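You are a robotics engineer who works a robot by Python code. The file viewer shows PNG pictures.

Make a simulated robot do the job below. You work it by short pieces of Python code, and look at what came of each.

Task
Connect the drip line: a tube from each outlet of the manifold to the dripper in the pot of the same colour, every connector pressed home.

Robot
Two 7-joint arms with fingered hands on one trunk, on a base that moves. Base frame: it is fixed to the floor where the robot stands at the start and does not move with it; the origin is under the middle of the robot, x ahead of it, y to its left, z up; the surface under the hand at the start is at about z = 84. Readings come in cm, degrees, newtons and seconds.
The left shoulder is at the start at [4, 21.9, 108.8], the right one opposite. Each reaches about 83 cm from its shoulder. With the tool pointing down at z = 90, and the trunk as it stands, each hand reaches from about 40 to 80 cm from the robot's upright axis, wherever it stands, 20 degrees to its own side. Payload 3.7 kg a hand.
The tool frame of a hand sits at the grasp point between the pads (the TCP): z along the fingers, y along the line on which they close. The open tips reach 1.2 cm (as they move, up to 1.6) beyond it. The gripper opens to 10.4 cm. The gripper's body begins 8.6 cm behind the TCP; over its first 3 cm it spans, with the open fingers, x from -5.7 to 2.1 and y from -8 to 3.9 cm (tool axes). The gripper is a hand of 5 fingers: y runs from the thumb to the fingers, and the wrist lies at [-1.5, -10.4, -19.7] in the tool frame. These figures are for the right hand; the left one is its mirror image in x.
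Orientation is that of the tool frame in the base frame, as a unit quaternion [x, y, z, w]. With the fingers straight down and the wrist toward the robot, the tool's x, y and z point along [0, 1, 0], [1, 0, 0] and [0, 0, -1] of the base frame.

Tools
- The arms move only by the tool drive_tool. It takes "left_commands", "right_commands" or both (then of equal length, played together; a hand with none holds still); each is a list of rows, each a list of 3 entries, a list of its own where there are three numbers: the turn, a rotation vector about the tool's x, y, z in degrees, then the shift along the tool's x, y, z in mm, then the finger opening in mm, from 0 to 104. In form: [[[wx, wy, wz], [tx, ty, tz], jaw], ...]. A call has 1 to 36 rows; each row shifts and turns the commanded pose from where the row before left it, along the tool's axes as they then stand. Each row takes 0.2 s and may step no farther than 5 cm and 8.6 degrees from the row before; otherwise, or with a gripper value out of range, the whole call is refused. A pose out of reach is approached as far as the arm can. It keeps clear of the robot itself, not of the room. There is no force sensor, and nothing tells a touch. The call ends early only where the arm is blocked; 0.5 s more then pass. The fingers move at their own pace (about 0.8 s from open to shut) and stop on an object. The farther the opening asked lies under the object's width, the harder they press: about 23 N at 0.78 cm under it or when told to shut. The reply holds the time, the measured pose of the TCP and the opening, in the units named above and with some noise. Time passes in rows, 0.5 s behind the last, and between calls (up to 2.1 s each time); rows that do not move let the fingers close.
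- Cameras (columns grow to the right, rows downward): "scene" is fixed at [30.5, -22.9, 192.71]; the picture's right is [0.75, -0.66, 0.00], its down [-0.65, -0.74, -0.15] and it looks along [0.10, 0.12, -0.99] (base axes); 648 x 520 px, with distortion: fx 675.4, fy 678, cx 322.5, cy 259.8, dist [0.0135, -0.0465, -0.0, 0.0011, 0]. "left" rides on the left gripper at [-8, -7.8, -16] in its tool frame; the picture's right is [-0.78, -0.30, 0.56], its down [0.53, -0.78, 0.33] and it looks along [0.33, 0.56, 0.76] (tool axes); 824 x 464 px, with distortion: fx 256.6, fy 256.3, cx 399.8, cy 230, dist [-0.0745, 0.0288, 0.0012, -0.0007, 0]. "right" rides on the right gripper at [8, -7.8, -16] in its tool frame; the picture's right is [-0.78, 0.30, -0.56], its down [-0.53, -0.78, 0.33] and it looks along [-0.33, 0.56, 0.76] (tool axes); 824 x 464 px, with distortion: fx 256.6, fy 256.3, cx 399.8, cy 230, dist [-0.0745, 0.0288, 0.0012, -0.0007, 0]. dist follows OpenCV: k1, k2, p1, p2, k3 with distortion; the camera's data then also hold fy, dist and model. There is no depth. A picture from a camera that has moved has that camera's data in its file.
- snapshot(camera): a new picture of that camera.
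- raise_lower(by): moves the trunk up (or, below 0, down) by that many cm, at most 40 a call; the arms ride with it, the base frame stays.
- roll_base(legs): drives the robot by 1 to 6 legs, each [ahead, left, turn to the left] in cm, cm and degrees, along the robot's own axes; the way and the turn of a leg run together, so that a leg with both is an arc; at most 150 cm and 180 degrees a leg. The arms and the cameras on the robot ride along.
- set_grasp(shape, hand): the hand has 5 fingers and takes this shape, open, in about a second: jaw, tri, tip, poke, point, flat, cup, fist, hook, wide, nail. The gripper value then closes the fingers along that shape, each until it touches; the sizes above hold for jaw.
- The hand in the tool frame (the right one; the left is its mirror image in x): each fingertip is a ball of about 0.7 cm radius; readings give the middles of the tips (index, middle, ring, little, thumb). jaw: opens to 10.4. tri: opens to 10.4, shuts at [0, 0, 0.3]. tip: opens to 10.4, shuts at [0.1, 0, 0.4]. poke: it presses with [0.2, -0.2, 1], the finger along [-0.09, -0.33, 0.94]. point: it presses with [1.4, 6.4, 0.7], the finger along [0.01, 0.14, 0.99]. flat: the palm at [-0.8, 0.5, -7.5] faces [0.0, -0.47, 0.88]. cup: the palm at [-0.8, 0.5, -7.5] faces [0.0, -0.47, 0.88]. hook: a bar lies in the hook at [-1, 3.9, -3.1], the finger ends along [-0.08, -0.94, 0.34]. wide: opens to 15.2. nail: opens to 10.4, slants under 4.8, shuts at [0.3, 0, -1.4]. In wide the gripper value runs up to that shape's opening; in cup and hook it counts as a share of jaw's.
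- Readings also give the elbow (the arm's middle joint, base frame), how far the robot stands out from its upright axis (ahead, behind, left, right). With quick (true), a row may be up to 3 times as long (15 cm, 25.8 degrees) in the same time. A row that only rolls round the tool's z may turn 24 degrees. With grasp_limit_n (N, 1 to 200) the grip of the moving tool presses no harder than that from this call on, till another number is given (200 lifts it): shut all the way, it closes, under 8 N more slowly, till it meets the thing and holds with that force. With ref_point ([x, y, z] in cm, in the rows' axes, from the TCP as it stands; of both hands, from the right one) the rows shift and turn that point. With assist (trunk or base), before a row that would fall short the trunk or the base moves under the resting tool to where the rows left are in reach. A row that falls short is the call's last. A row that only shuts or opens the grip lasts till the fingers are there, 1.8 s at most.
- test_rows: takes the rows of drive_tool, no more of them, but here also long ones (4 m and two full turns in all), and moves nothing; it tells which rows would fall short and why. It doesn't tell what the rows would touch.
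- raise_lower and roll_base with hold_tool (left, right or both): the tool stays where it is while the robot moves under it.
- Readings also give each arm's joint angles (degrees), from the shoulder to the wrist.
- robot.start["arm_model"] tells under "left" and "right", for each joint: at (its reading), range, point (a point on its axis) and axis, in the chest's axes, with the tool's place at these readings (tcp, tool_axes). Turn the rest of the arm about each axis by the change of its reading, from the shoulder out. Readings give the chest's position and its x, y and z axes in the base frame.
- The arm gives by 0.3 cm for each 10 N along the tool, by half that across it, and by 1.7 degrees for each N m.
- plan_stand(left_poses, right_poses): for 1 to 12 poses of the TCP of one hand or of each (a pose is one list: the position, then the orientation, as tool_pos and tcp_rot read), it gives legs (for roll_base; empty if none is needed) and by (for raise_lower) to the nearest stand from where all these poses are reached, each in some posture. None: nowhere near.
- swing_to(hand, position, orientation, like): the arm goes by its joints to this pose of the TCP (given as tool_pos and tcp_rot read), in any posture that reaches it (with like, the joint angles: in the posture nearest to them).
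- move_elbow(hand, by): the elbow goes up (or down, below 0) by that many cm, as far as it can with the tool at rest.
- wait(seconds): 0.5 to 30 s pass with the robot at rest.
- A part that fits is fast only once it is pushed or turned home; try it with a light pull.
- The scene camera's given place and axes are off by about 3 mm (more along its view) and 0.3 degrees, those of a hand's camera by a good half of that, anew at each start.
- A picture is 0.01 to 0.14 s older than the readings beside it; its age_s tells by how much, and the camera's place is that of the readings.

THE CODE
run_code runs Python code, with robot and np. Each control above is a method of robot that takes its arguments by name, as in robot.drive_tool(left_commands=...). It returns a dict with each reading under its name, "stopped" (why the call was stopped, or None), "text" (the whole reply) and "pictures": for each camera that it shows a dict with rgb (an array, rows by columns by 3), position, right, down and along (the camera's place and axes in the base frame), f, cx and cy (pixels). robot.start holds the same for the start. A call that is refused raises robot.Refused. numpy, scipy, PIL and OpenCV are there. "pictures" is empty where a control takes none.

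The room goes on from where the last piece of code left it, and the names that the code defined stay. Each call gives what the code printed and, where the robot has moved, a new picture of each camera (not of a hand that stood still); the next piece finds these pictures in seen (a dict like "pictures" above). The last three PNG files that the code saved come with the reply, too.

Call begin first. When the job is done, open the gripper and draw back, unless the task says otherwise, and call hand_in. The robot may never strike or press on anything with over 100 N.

Request:
begin()

```text
The code runs in /workdir/runs/start0.
clock: 0.0
left_tool_pos: [33.86, 12.67, 116.66]
left_tcp_rot: [0.707, 0.708, -0.001, -0.001]
left_width: 10.34
left_shape: jaw
left_fingertips: [[-0.67, 5.74, 0.3], [1.07, 5.85, 0.43], [2.75, 6.03, -0.05], [4.3, 5.69, -1.87], [-0.01, -5.93, 0.19]]
left_joint angles: [120.7, 38.2, -60.8, 118.8, 98.2, -114.5, 81.2]
left_elbow: [25.93, 40.38, 123.04]
right_tool_pos: [40.6, -24.66, 106.51]
right_tcp_rot: [0.707, 0.707, 0.0, 0.0]
right_width: 10.37
right_shape: jaw
right_fingertips: [[0.61, 5.84, 0.4], [-1.15, 5.9, 0.39], [-2.78, 5.82, -0.02], [-4.28, 5.65, -1.98], [0.05, -5.89, 0.27]]
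right_joint angles: [79.5, 54.2, -35.6, 125.3, -105.0, 114.4, -124.9]
right_elbow: [23.35, -47.14, 106.71]
trunk travel left (down, up): [-32.5, 14.6]
robot x, y, heading: [0.24, 0.03, -0.1]
stands out: [48.2, 38.7, 47.5, 54.8]
chest position: [0.22, 0.01, 108.75]
chest axes: [[1.0, 0.0, -0.0012], [0.0, 1.0, 0.0005], [0.0012, -0.0005, 1.0]]
at 0 s; pictures: scene, right, left
```

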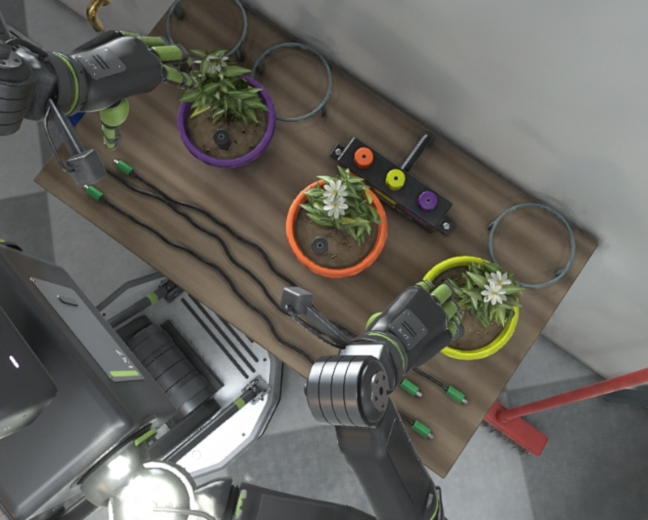

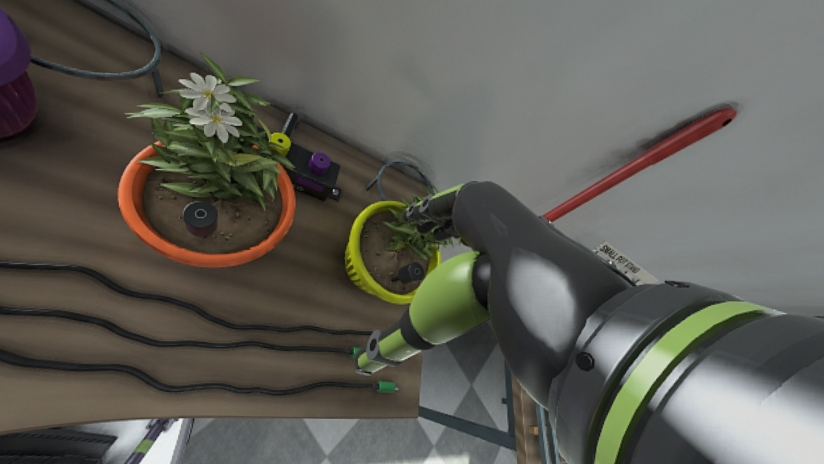

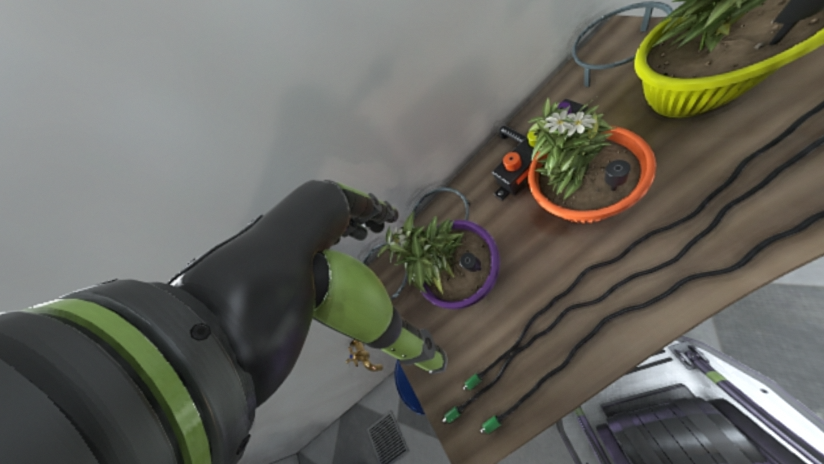

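```python
import numpy as np, cv2, json
from PIL import Image
from scipy.spatial.transform import Rotation as R
print(robot.start.keys())
for k,v in robot.start['pictures'].items():
    print(k,{kk:(vv if kk!='rgb' else vv.shape) for kk,vv in v.items()})
print(robot.start['arm_model'])
P0=robot.start['pictures']
def up(img,box=None,s=3):
    if box is not None:
        x0,y0,x1,y1=box; img=img[y0:y1,x0:x1]
    return cv2.resize(img,None,fx=s,fy=s,interpolation=cv2.INTER_CUBIC)
Image.fromarray(up(P0['scene']['rgb'],None,2.5)).save('a.png')
Image.fromarray(up(P0['right']['rgb'],(0,0,500,464),3)).save('b.png')
Image.fromarray(up(P0['left']['rgb'],(324,0,824,464),3)).save('c.png')
```

```text
dict_keys(['stopped', 'text', 'clock', 'left_tool_pos', 'left_tcp_rot', 'left_width', 'left_shape', 'left_fingertips', 'left_joint angles', 'left_elbow', 'right_tool_pos', 'right_tcp_rot', 'right_width', 'right_shape', 'right_fingertips', 'right_joint angles', 'right_elbow', 'trunk travel left (down, up)', 'robot x, y, heading', 'stands out', 'chest position', 'chest axes', 'pictures', 'arm_model'])
scene {'position': array([ 30.5 , -22.9 , 192.71]), 'right': array([ 0.7531, -0.658 ,  0.    ]), 'down': array([-0.6501, -0.7441, -0.1541]), 'along': array([ 0.1014,  0.116 , -0.9881]), 'f': 675.4, 'cx': 322.5, 'cy': 259.8, 'fy': 678.0, 'dist': array([ 0.0135, -0.0465, -0.    ,  0.0011,  0.    ]), 'model': 'radial', 'age_s': 0.117, 'rgb': (520, 648, 3)}
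right {'position': array([ 32.67, -16.46, 122.55]), 'right': array([ 0.297 , -0.7771,  0.555 ]), 'down': array([-0.7774, -0.5343, -0.332 ]), 'along': array([ 0.5544, -0.3328, -0.7627]), 'f': 256.6, 'cx': 399.8, 'cy': 230.0, 'fy': 256.3, 'dist': array([-0.0745,  0.0288,  0.0012, -0.0007,  0.    ]), 'model': 'radial', 'age_s': 0.139, 'rgb': (464, 824, 3)}
left {'position': array([ 26.09,   4.7 , 132.8 ]), 'right': array([-0.2956, -0.7768, -0.556 ]), 'down': array([-0.7782,  0.5334, -0.3314]), 'along': array([ 0.5541,  0.3347, -0.7622]), 'f': 256.6, 'cx': 399.8, 'cy': 230.0, 'fy': 256.3, 'dist': array([-0.0745,  0.0288,  0.0012, -0.0007,  0.    ]), 'model': 'radial', 'age_s': 0.112, 'rgb': (464, 824, 3)}
{'left': {'at': [120.74, 38.2, -60.81, 118.81, 98.23, -114.46, 81.16], 'range': [[-66.0, 170.0], [-23.0, 147.0], [-147.0, 147.0], [2.0, 144.0], [-164.0, 164.0], [-115.0, 115.0], [-172.0, 172.0]], 'point': [[3.87, 15.12, 0.06], [3.87, 21.97, 0.05], [10.3, 27.86, 3.88], [25.71, 40.22, 14.2], [25.81, 32.22, 19.47], [23.06, 14.33, 27.75], [26.38, 14.32, 23.36]], 'axis': [[0.0, -1.0, 0.0005], [-0.5122, 0.0005, 0.8589], [-0.6749, -0.6186, -0.4022], [0.7062, -0.3836, -0.5951], [0.1378, 0.8989, -0.4158], [-0.7885, -0.1545, -0.5954], [-0.6027, 0.0009, 0.798]], 'slides': [False, False, False, False, False, False, False], 'tcp': [33.53, 12.8, 8.04], 'tool_axes': [[-0.0001, 1.0, -0.0013], [1.0, 0.0001, 0.0011], [0.0011, -0.0013, -1.0]]}, 'right': {'at': [79.5, 54.22, -35.56, 125.33, -104.99, 114.45, -124.9], 'range': [[-66.0, 170.0], [-23.0, 147.0], [-147.0, 147.0], [2.0, 144.0], [-164.0, 164.0], [-115.0, 115.0], [-172.0, 172.0]], 'point': [[3.87, -15.0, 0.07], [3.87, -21.86, 0.07], [9.35, -29.58, -0.93], [23.34, -46.91, -1.84], [26.54, -40.84, 4.85], [29.85, -25.97, 17.66], [33.16, -25.97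, 13.28]], 'axis': [[0.0, -1.0, 0.0005], [-0.1811, -0.0005, -0.9835], [0.5751, -0.8113, -0.1054], [-0.5437, -0.4753, 0.6917], [0.1662, 0.7469, 0.6438], [-0.654, 0.5721, -0.4949], [0.603, -0.0007, -0.7977]], 'slides': [False, False, False, False, False, False, False], 'tcp': [40.32, -24.48, -2.05], 'tool_axes': [[0.0004, 1.0, -0.0006], [1.0, -0.0004, 0.0015], [0.0015, -0.0006, -1.0]]}}
at 0 s; pictures: a.png, b.png, c.png
```

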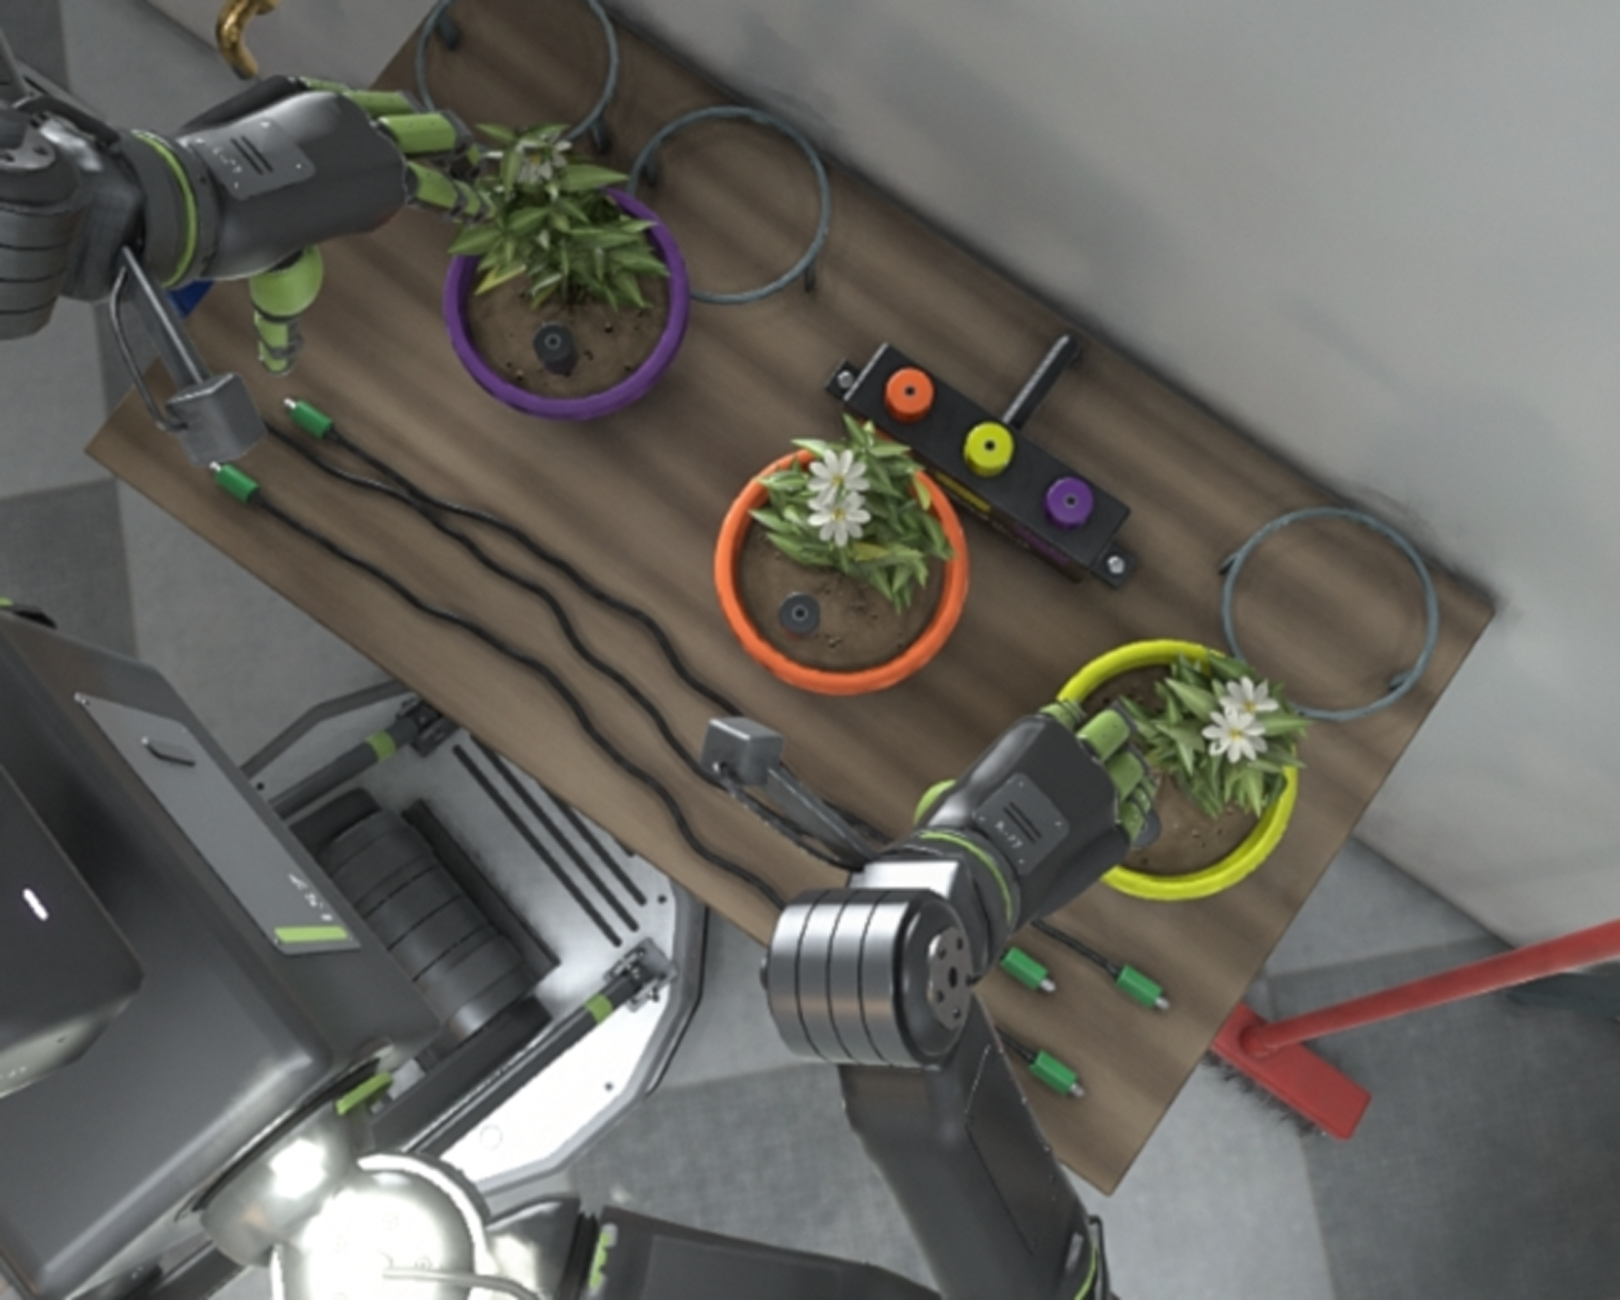

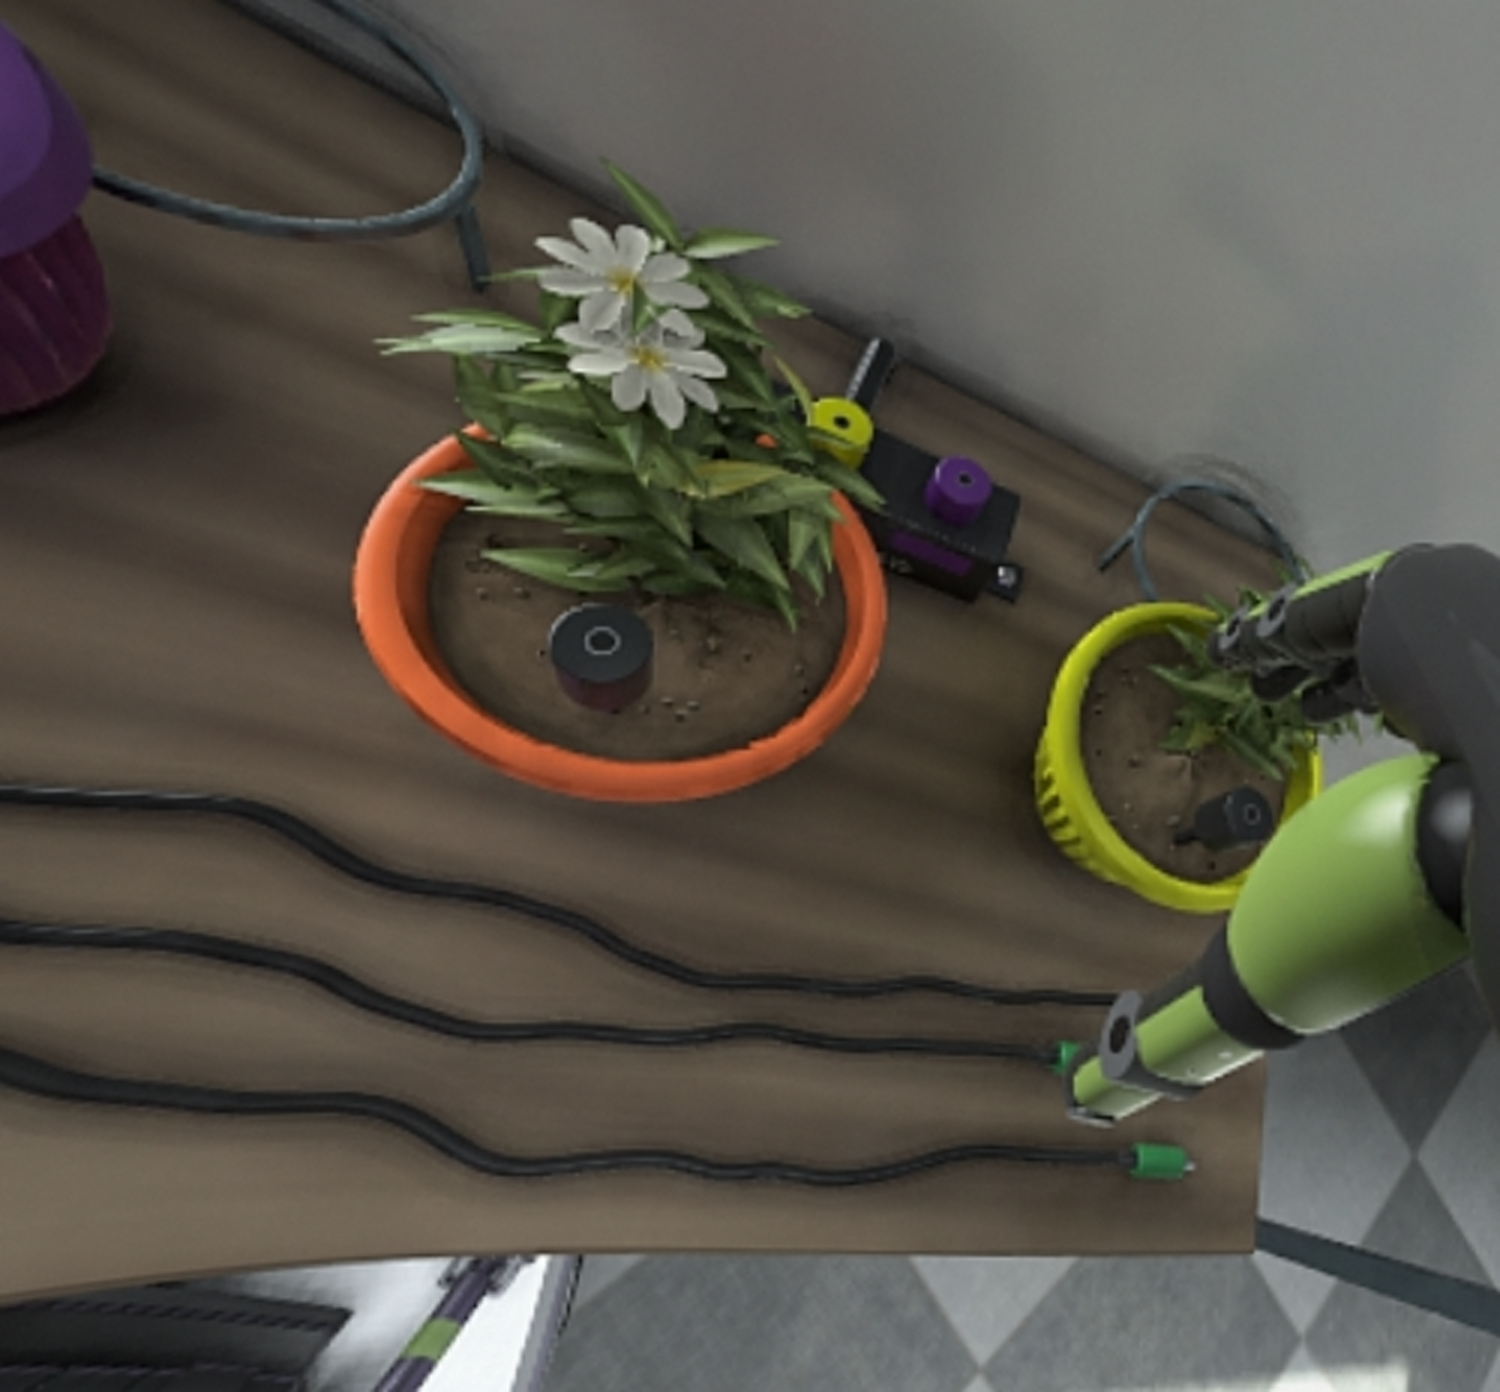

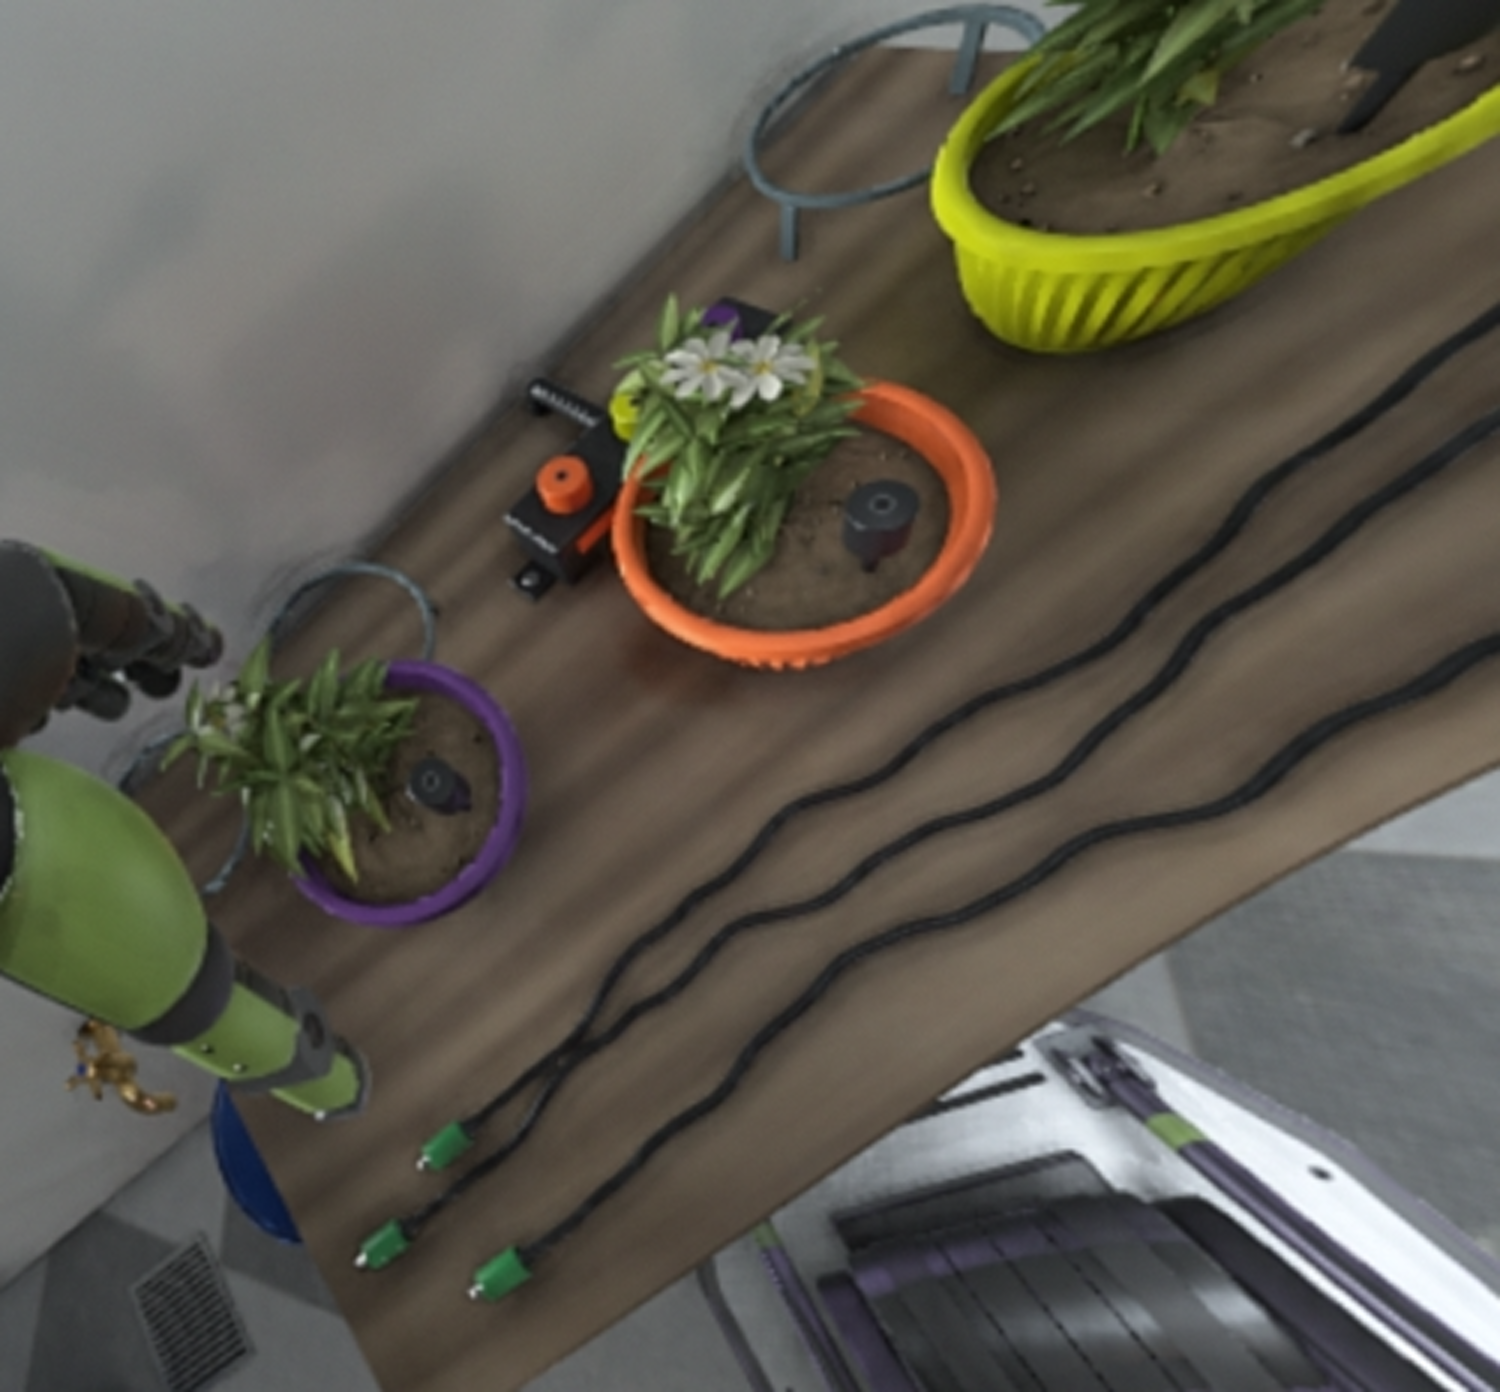

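```python
def Kof(c): return np.array([[c['f'],0,c['cx']],[0,c.get('fy',c['f']),c['cy']],[0,0,1.]])
def Rof(c):
    M=np.array([c['right'],c['down'],c['along']],float)
    u,s,vt=np.linalg.svd(M); return u@vt
def ray(c,uv):
    p=cv2.undistortPointsIter(np.array([[uv]],float),Kof(c),np.array(c['dist'],float),None,None,(cv2.TERM_CRITERIA_COUNT|cv2.TERM_CRITERIA_EPS,100,1e-9))[0,0]
    d=Rof(c).T@np.array([p[0],p[1],1.]); return np.array(c['position'],float),d/np.linalg.norm(d)
def proj(c,X):
    X=np.atleast_2d(np.array(X,float)); Y=(X-np.array(c['position']))@Rof(c).T
    p,_=cv2.projectPoints(Y.reshape(-1,1,3),np.zeros(3),np.zeros(3),Kof(c),np.array(c['dist'],float)); p=p.reshape(-1,2)
    return p[0] if len(p)==1 else p
def atz(c,uv,z):
    o,d=ray(c,uv); return o+d*(z-o[2])/d[2]
def tri(obs):
    A=np.zeros((3,3));b=np.zeros(3)
    rs=[ray(c,uv) for c,uv in obs]
    for o,d in rs:
        M=np.eye(3)-np.outer(d,d);A+=M;b+=M@o
    X=np.linalg.solve(A,b)
    return X,[float(np.linalg.norm(np.cross(X-o,d))) for o,d in rs]
np.set_printoptions(precision=2,suppress=True,linewidth=160)
S,Rr,L=P0['scene'],P0['right'],P0['left']
def s_(x,y): return (S,((x+.5)/2.5-.5,(y+.5)/2.5-.5))
def r_(x,y): return (Rr,((x+.5)/3-.5,(y+.5)/3-.5))
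def l_(x,y): return (L,((x+.5)/3-.5+324,(y+.5)/3-.5))
pts={'dO':[s_(799,613),r_(601,641),l_(882,503)],'dP':[s_(553,342),l_(430,780)],
'mO':[s_(910,390),l_(561,475)],'mY':[s_(990,445),r_(842,422)],'mP':[s_(1071,500),r_(964,479)],
'cL1':[s_(310,419),l_(445,1146)],'cL3':[s_(236,483),l_(502,1273)],'cR3':[s_(1053,1072),r_(1158,1162)],
'corner':[s_(1111,1194),r_(1254,1251)],'flO':[s_(838,514),r_(648,360),l_(765,366)]}
for k,v in pts.items(): print(k,*tri(v))
for n,p in {'cR1':(1138,987),'cR2':(1025,968),'cR3':(1053,1072),'cL1':(310,419),'cL3':(236,483),'c1':(85,452),'c2':(1111,1194),'c3':(1494,607)}.items():
    print(n,atz(*s_(*p),84.6))
print('cL2',atz(*l_(383,1245),84.6))
print('dY',atz(*r_(1251,814),97))
```

```text
dO [40.76 -9.81 97.97] [0.5303054539029887, 0.5019370853408573, 0.16650828323148512]
dP [41.15 12.27 95.99] [0.12328779064409776, 0.12328779064407458]
mO [56.74 -2.76 89.79] [0.18286635061560697, 0.18286635061560572]
mY [58.53 -8.18 88.66] [0.25813512990153986, 0.25813512990154613]
mP [ 60.08 -14.28  88.54] [0.15833809563386245, 0.15833809563385823]
cL1 [26.12 30.35 66.93] [0.3485340736393092, 0.34853407363930977]
cL3 [21.38 18.29 96.2 ] [0.3903966945933741, 0.39039669459338816]
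cR3 [ 35.15 -40.28  84.33] [0.5551161310458196, 0.5551161310458308]
corner [ 32.92 -48.15  83.64] [0.5711276760458186, 0.5711276760458396]
flO [ 45.19  -8.04 104.35] [0.4687829707623438, 0.47343203993175115, 0.2522411251054947]
cR1 [ 43.21 -39.92  84.6 ]
cR2 [ 38.66 -34.4   84.6 ]
cR3 [ 35.7  -40.24  84.6 ]
cL1 [26.96 23.07 84.6 ]
cL3 [20.59 22.88 84.6 ]
c1 [14.37 31.1  84.6 ]
c2 [ 33.46 -47.97  84.6 ]
c3 [ 77.04 -37.41  84.6 ]
cL2 [22.38 29.13 84.6 ]
dY [ 47.4  -31.86  97.  ]
at 0 s; pictures: none, as the robot has not moved
```

```python
st=dict(robot.start)
def upd(r):
    global st
    st.update({k:v for k,v in r.items() if k!='pictures'})
    if r.get('stopped'): print('STOPPED:',r['stopped'])
    return r
r=upd(robot.set_grasp(shape='tip',hand='right')); print(r['text'])
r=upd(robot.set_grasp(shape='tri',hand='left')); print(r['left_fingertips'])
for w in (40,30,20,15,10):
    r=upd(robot.drive_tool(left_commands=[[[0,0,0],[0,0,0],w]],right_commands=[[[0,0,0],[0,0,0],w]]))
    print(w,'tri L',r['left_width'],r['left_fingertips']); print(w,'tip R',r['right_width'],r['right_fingertips'])
print(r['pictures'].keys())
```

```text
clock: 0.9
left_tool_pos: [33.82, 12.67, 116.7]
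left_tcp_rot: [0.707, 0.708, -0.001, -0.001]
left_width: 10.34
left_shape: jaw
left_fingertips: [[-0.67, 5.74, 0.3], [1.07, 5.85, 0.43], [2.75, 6.03, -0.05], [4.3, 5.69, -1.87], [-0.01, -5.93, 0.19]]
left_joint angles: [120.8, 38.2, -60.8, 118.7, 98.3, -114.5, 81.2]
left_elbow: [26.04, 40.27, 123.05]
right_tool_pos: [40.64, -24.65, 106.5]
right_tcp_rot: [0.707, 0.707, 0.0, -0.001]
right_width: 10.32
right_shape: tip
right_fingertips: [[0.15, 5.8, 0.25], [-0.91, -0.49, -4.21], [-2.46, -0.66, -5.21], [-3.64, -0.89, -5.62], [0.05, -5.89, 0.27]]
right_joint angles: [79.5, 54.2, -35.6, 125.2, -105.0, 114.4, -124.9]
right_elbow: [23.39, -46.99, 106.83]
trunk travel left (down, up): [-32.5, 14.6]
robot x, y, heading: [0.24, 0.03, -0.1]
stands out: [47.3, 38.7, 47.5, 54.8]
chest position: [0.21, 0.01, 108.75]
chest axes: [[1.0, 0.0, -0.0011], [0.0, 1.0, 0.0005], [0.0011, -0.0005, 1.0]]
[[-0.83, 5.83, 0.21], [0.91, 5.89, 0.38], [2.49, -0.85, -5.24], [3.6, -0.89, -5.56], [-0.01, -5.93, 0.19]]
40 tri L 4.06 [[-0.95, 2.71, 0.45], [0.83, 2.7, 0.27], [2.52, -0.77, -5.48], [3.57, -0.83, -6.12], [0.09, -2.73, 0.37]]
40 tip R 3.87 [[0.02, 2.74, 0.46], [-0.91, -0.38, -4.7], [-2.54, -0.71, -5.6], [-3.73, -0.73, -6.25], [-0.03, -2.71, 0.3]]
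30 tri L 2.84 [[-0.88, 2.17, 0.36], [0.91, 2.07, 0.42], [2.52, -0.68, -5.61], [3.58, -0.73, -6.19], [0.05, -2.06, 0.19]]
30 tip R 2.62 [[0.0, 2.09, 0.45], [-0.91, -0.38, -4.7], [-2.54, -0.71, -5.6], [-3.6, -0.74, -6.21], [0.05, -2.22, 0.33]]
20 tri L 1.96 [[-0.92, 1.69, 0.38], [0.95, 1.68, 0.37], [2.52, -0.68, -5.61], [3.76, -0.85, -6.23], [0.0, -1.78, 0.27]]
20 tip R 1.89 [[-0.01, 1.74, 0.43], [-0.91, -0.38, -4.7], [-2.54, -0.71, -5.6], [-3.64, -0.79, -6.24], [0.02, -1.86, 0.24]]
15 tri L 1.47 [[-0.93, 1.39, 0.42], [0.94, 1.4, 0.47], [2.52, -0.68, -5.61], [3.65, -0.82, -6.18], [-0.04, -1.39, 0.2]]
15 tip R 1.4 [[0.14, 1.38, 0.42], [-0.91, -0.38, -4.7], [-2.49, -0.65, -5.56], [-3.6, -0.85, -6.22], [0.0, -1.45, 0.28]]
10 tri L 1.01 [[-0.91, 1.16, 0.36], [0.9, 1.2, 0.33], [2.46, -0.76, -5.5], [3.73, -0.71, -6.21], [-0.03, -1.35, 0.33]]
10 tip R 1.01 [[0.27, 0.53, 0.18], [-0.8, -0.31, -5.2], [-2.47, -0.63, -5.98], [-3.53, -0.78, -6.6], [0.16, -0.57, 0.08]]
dict_keys([])
at 8 s; pictures: scene, right, left
```

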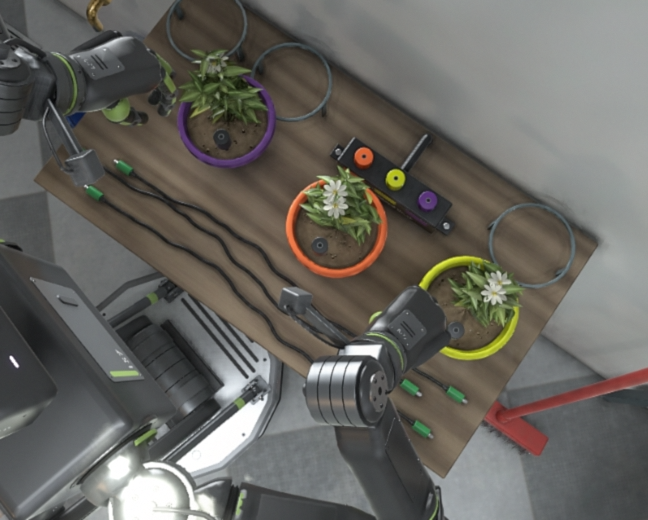

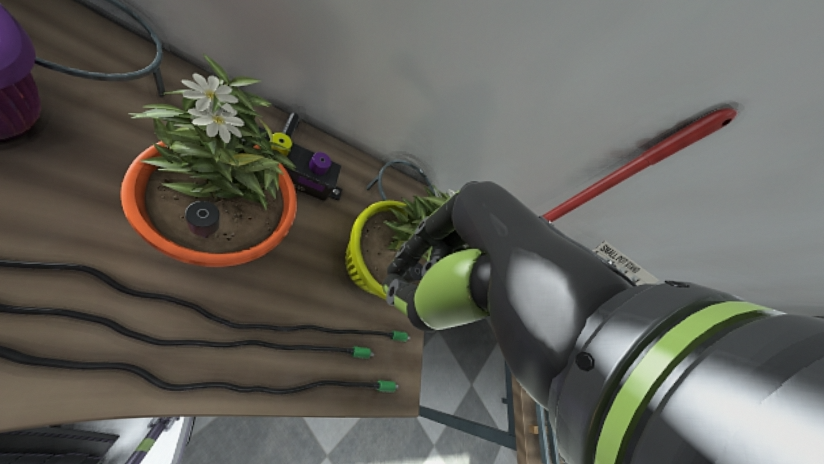

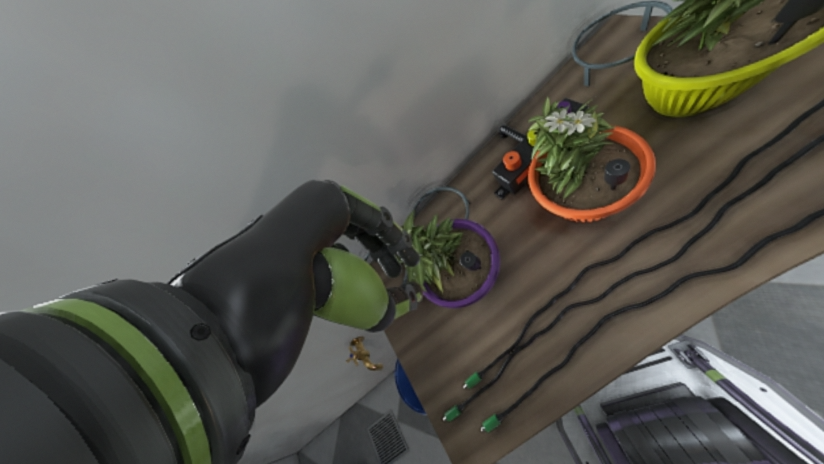

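```python
AM=robot.start['arm_model']
def T_of(p,Rm):
    T=np.eye(4);T[:3,:3]=Rm;T[:3,3]=p;return T
def pose(h,s=None):
    s=s or st
    return T_of(s[h+'_tool_pos'],R.from_quat(s[h+'_tcp_rot']).as_matrix())
def chestT(s=None):
    s=s or st
    M=np.array(s['chest axes']).T;u,_,vt=np.linalg.svd(M)
    return T_of(s['chest position'],u@vt)
def fk(h,q,full=False):
    m=AM[h];T=np.eye(4);pts=[];axs=[]
    for i in range(7):
        p=np.array(m['point'][i]);a=np.array(m['axis'][i]);a=a/np.linalg.norm(a)
        pts.append(T[:3,:3]@p+T[:3,3]);axs.append(T[:3,:3]@a)
        Rm=R.from_rotvec(a*np.radians(q[i]-m['at'][i])).as_matrix()
        T=T@T_of(p-Rm@p,Rm)
    M=np.array(m['tool_axes']).T;u,_,vt=np.linalg.svd(M)
    T=T@T_of(m['tcp'],u@vt)
    return (T,np.array(pts),np.array(axs)) if full else T
def ik(h,Tc,q0,it=80):
    rg=np.array(AM[h]['range']);q=np.array(q0,float)
    for _ in range(it):
        T,p,a=fk(h,q,True)
        e=np.r_[Tc[:3,3]-T[:3,3],20*R.from_matrix(Tc[:3,:3]@T[:3,:3].T).as_rotvec()]
        if np.linalg.norm(e)<0.02: return q,True
        J=np.r_[np.cross(a,T[:3,3]-p).T,20*a.T]
        for _2 in range(2):
            dq=np.degrees(J.T@np.linalg.solve(J@J.T+1.0*np.eye(6),e))
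            lock=((q<=rg[:,0]+1.01)&(dq<0))|((q>=rg[:,1]-1.01)&(dq>0))
            if not lock.any():break
            J[:,lock]=0
        dq*=min(1,20/max(abs(dq).max(),1e-9))
        q=np.clip(q+dq,rg[:,0]+1,rg[:,1]-1)
    return q,False
for h in('left','right'):
    print((chestT()@fk(h,st[h+'_joint angles']))[:3,3],st[h+'_tool_pos'])
print({k:v for k,v in seen['right'].items() if k!='rgb'})
ALL=[]   # picture log
def snap(c):
    r=robot.snapshot(camera=c); upd(r); p=r['pictures'][c]; p['st']=dict(st); p['name']=c; ALL.append(p); return p
r=upd(robot.raise_lower(by=10))
r=upd(robot.roll_base(legs=[[-12,-6,13.6]]));print(r['text'])
```

```text
[ 33.62  12.89 116.77] [33.72, 12.79, 116.71]
[ 40.4  -24.39 106.73] [40.56, -24.46, 106.53]
{'position': array([ 32.75, -16.43, 122.68]), 'right': array([ 0.3 , -0.78,  0.56]), 'down': array([-0.78, -0.53, -0.33]), 'along': array([ 0.55, -0.33, -0.76]), 'f': 256.6, 'cx': 399.8, 'cy': 230.0, 'fy': 256.3, 'dist': array([-0.07,  0.03,  0.  , -0.  ,  0.  ]), 'model': 'radial', 'age_s': 0.143}
clock: 12.2
left_tool_pos: [18.33, 12.75, 126.71]
left_tcp_rot: [0.618, 0.786, 0.0, -0.001]
left_width: 0.97
left_shape: tri
left_fingertips: [[-0.91, 1.16, 0.36], [0.9, 1.2, 0.33], [2.46, -0.76, -5.5], [3.71, -0.85, -6.06], [-0.03, -1.35, 0.33]]
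left_joint angles: [121.1, 38.0, -60.5, 118.4, 98.6, -114.9, 81.1]
left_elbow: [4.7, 37.64, 132.76]
right_tool_pos: [33.73, -21.85, 116.6]
right_tcp_rot: [0.618, 0.786, 0.001, 0.0]
right_width: 1.06
right_shape: tip
right_fingertips: [[0.08, 1.21, 0.44], [-0.74, -0.31, -4.72], [-2.51, -0.71, -5.59], [-3.65, -0.79, -6.19], [0.0, -1.27, 0.32]]
right_joint angles: [80.3, 54.0, -35.6, 125.1, -104.5, 115.0, -124.7]
right_elbow: [22.76, -47.35, 116.72]
trunk travel left (down, up): [-42.3, 4.9]
robot x, y, heading: [-11.76, -7.45, 13.4]
stands out: [44.6, 32.8, 47.4, 54.8]
chest position: [-11.13, -7.43, 118.5]
chest axes: [[0.9719, 0.2354, -0.0008], [-0.2354, 0.9719, 0.0009], [0.001, -0.0007, 1.0]]
at 12 s; pictures: scene, right, left
```

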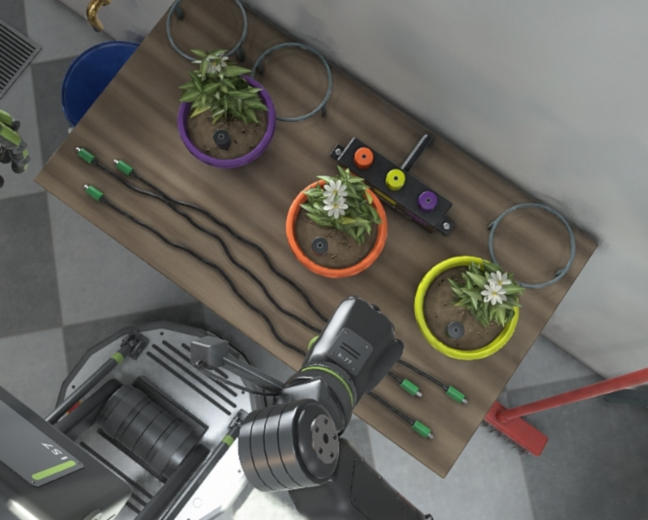

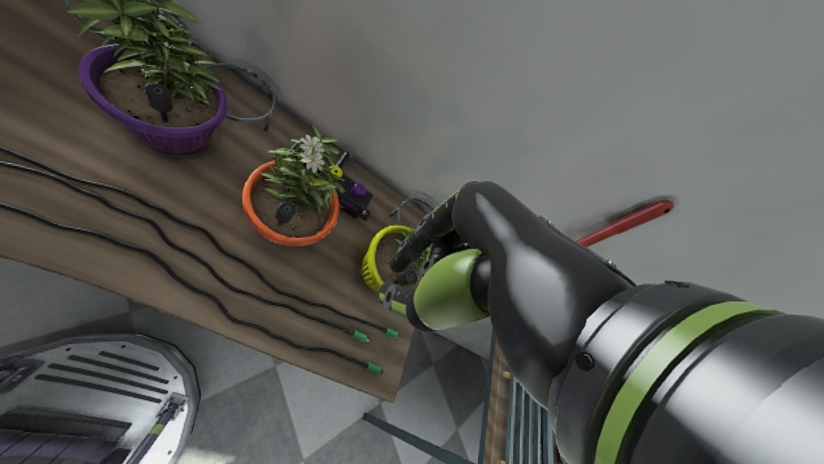

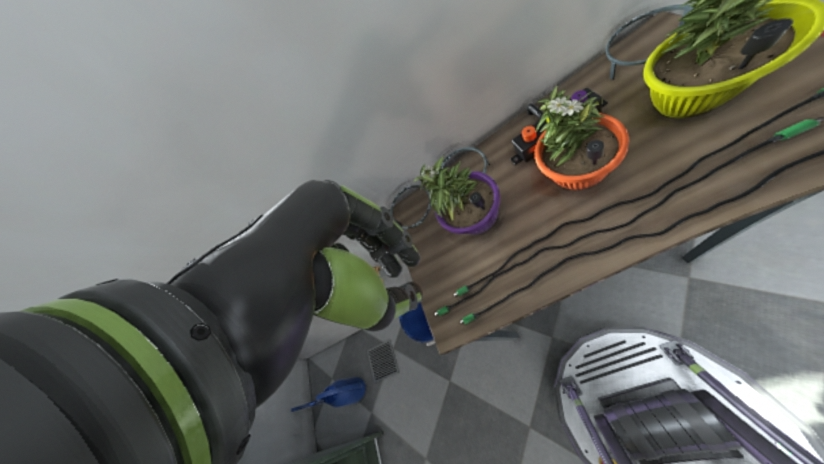

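```python
for k in ('right','left','scene'):
    p=dict(P0[k]);p['name']=k;p['st']=dict(robot.start);ALL.append(p)
    p=dict(seen[k]);p['name']=k;p['st']=dict(st);ALL.append(p)
HD=np.radians(13.6);U=np.array([np.cos(HD),np.sin(HD),0]);V=np.array([-np.sin(HD),np.cos(HD),0]);Z=np.array([0,0,1.])
B=np.array([U,V,Z]).T
def W(u,v,z): return B@np.array([u,v,z],float)
def uvz(X): return np.array(X)@B
def nrm(v): v=np.array(v,float);return v/np.linalg.norm(v)
def Rzy(z,y):
    z=nrm(z);y=np.array(y,float);y=nrm(y-z*(y@z));return np.array([np.cross(y,z),y,z]).T
def Rz(d): return R.from_euler('z',d,degrees=True).as_matrix()
RD=Rzy(-Z,U)
WID={'left':10,'right':10}
def interp(T0,T1,n):
    rv=R.from_matrix(T0[:3,:3].T@T1[:3,:3]).as_rotvec()
    return [T_of(T0[:3,3]+(T1[:3,3]-T0[:3,3])*k/n,T0[:3,:3]@R.from_rotvec(rv*k/n).as_matrix()) for k in range(1,n+1)]
def dist(T0,T1): return np.linalg.norm(T1[:3,3]-T0[:3,3]),np.degrees(R.from_matrix(T0[:3,:3].T@T1[:3,:3]).magnitude())
def rows_of(T0,Ts,w):
    rows=[]
    for T in Ts:
        D=np.linalg.inv(T0)@T
        rows.append([np.degrees(R.from_matrix(D[:3,:3]).as_rotvec()).tolist(),(D[:3,3]*10).tolist(),float(w)]);T0=T
    return rows
def plan(T0,ways,cm,deg):
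    Ts=[];Tp=T0
    for T in ways:
        d,a=dist(Tp,T);n=max(1,int(np.ceil(max(d/cm,a/deg))));Ts+=interp(Tp,T,n);Tp=T
    return Ts
def test(h,ways,cm=3,deg=7):
    if isinstance(ways,np.ndarray): ways=[ways]
    T0=pose(h);Ts=plan(T0,ways,cm,deg)
    if len(Ts)>36: Ts=ways
    r=robot.test_rows(**{h+'_commands':rows_of(T0,Ts,WID[h])});print(r['text']);return r
def show(h):
    T=pose(h);print(h,'uvz',uvz(T[:3,3]),'w',st[h+'_width'],'q',st[h+'_joint angles'],'elb',uvz(st[h+'_elbow']))
def go(h,ways,w=None,cm=3,deg=7,quiet=False,**kw):
    if isinstance(ways,np.ndarray): ways=[ways]
    if w is not None: WID[h]=w
    T0=pose(h);rows=rows_of(T0,plan(T0,ways,cm,deg),WID[h])
    for i in range(0,len(rows),36):
        r=upd(robot.drive_tool(**{h+'_commands':rows[i:i+36]},**kw))
        if r['stopped']: print(r['text']);break
    if not quiet:
        d,a=dist(pose(h),ways[-1]);print('err %.2f cm %.2f deg'%(d,a),uvz(pose(h)[:3,3]-ways[-1][:3,3]),end=' ');show(h)
    return r
show('left');show('right')
print(uvz(st['chest position']))
T=T_of(W(42,-32,113),RD)
test('right',T)
go('right',T,w=30)
p=snap('right')
```

```text
left uvz [ 20.81   8.08 126.71] w 0.97 q [121.1, 38.0, -60.5, 118.4, 98.6, -114.9, 81.1] elb [ 13.42  35.48 132.76]
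right uvz [ 27.65 -29.17 116.6 ] w 1.06 q [80.3, 54.0, -35.6, 125.1, -104.5, 115.0, -124.7] elb [ 10.99 -51.37 116.72]
[-12.57  -4.6  118.5 ]
every row is in reach
right fingertips at the last pose, as now bent (base frame): [[49.4, -20.7, 112.7], [48.1, -22.0, 117.8], [48.2, -23.7, 118.7], [48.4, -24.9, 119.3], [47.0, -21.4, 112.8]]
err 0.16 cm 0.26 deg [-0.05  0.1  -0.11] right uvz [ 41.95 -31.9  112.89] w 2.92 q [83.1, 50.8, -53.4, 98.2, -115.7, 93.5, -142.1] elb [ 12.41 -49.85 117.29]
at 14 s; pictures: scene, right
```

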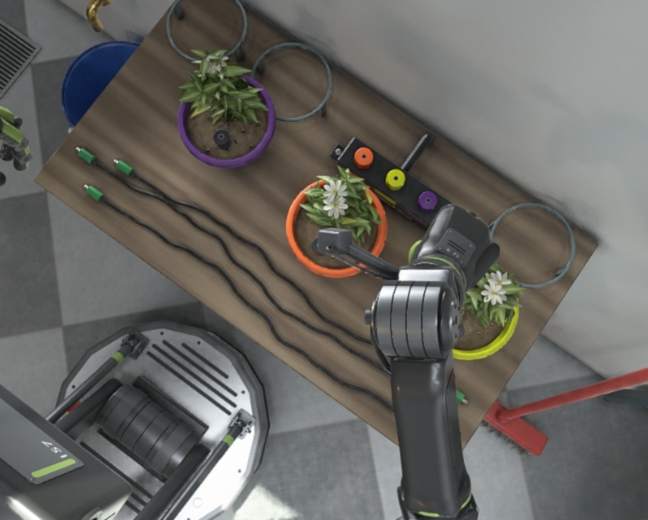

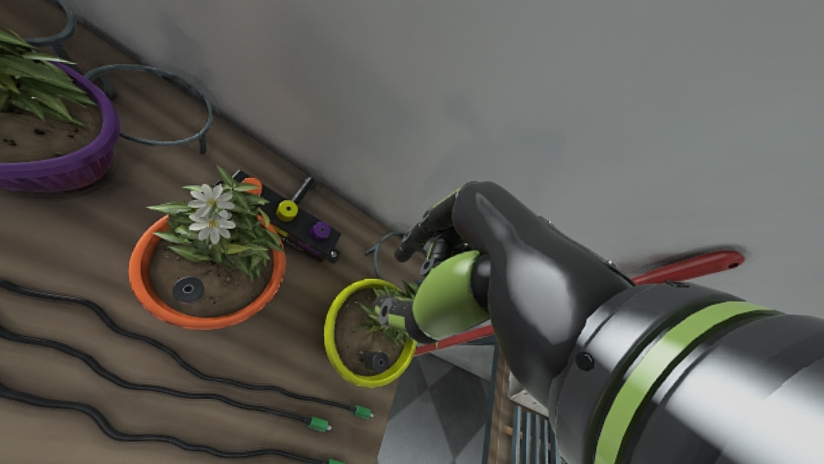

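```python
def tilt(axis,d): return R.from_rotvec(nrm(axis)*np.radians(d)).as_matrix()
views=[T_of(W(56,-32,110),RD),
       T_of(W(57,-20,111),Rz(25)@RD),
       T_of(W(54,-12,112),Rz(50)@RD),
       T_of(W(48,-42,111),Rz(15)@RD),
       T_of(W(44,-50,111),Rz(-20)@RD)]
test('right',views)
out=[]
for T in views:
    go('right',T);upd(robot.wait(seconds=0.5));out.append(snap('right')['rgb'])
Image.fromarray(np.vstack([np.hstack(out[:2]),np.hstack(out[2:4])])).save('a.png')
```

```text
right hand would fall short: row 9, 10, 11, 12, 13, 14 (row 9: joint 7 at its end (1 is at the shoulder); short by 0.9 cm and 2.0 degrees; another posture of the arm reaches the last pose; with assist the robot looks for a place from which the rows are in reach)
right fingertips at the last pose, as now bent (base frame): [[56.7, -38.5, 110.8], [54.0, -39.0, 115.9], [53.5, -40.6, 116.8], [53.3, -41.8, 117.4], [52.2, -38.0, 110.9]]
err 0.15 cm 0.12 deg [0.01 0.05 0.14] right uvz [ 56.01 -31.95 110.14] w 2.92 q [88.0, 31.3, -59.1, 56.8, -121.7, 78.7, -160.4] elb [ 19.39 -41.32 118.88]
err 3.11 cm 7.02 deg [-0.38 -3.08 -0.08] right uvz [ 56.62 -23.08 110.92] w 2.92 q [101.5, 25.9, -89.2, 51.4, -91.0, 64.1, -171.3] elb [ 19.86 -38.51 124.76]
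err 11.23 cm 31.60 deg [  2.52 -10.89  -1.09] right uvz [ 56.52 -22.89 110.91] w 2.92 q [101.5, 25.8, -89.0, 51.2, -90.8, 64.2, -171.9] elb [ 20.16 -38.31 125.07]
err 11.81 cm 1.84 deg [ 4.93 10.73 -0.04] right uvz [ 52.93 -31.27 110.96] w 2.92 q [103.6, 40.7, -91.5, 64.4, -88.9, 64.0, -172.2] elb [ 15.96 -45.41 124.77]
err 0.16 cm 0.18 deg [-0.1  -0.12  0.01] right uvz [ 43.9  -50.12 111.01] w 2.92 q [110.3, 65.2, -97.0, 82.1, -105.5, 72.9, -141.8] elb [  5.35 -54.39 124.21]
at 24 s; pictures: scene, right, a.png
```

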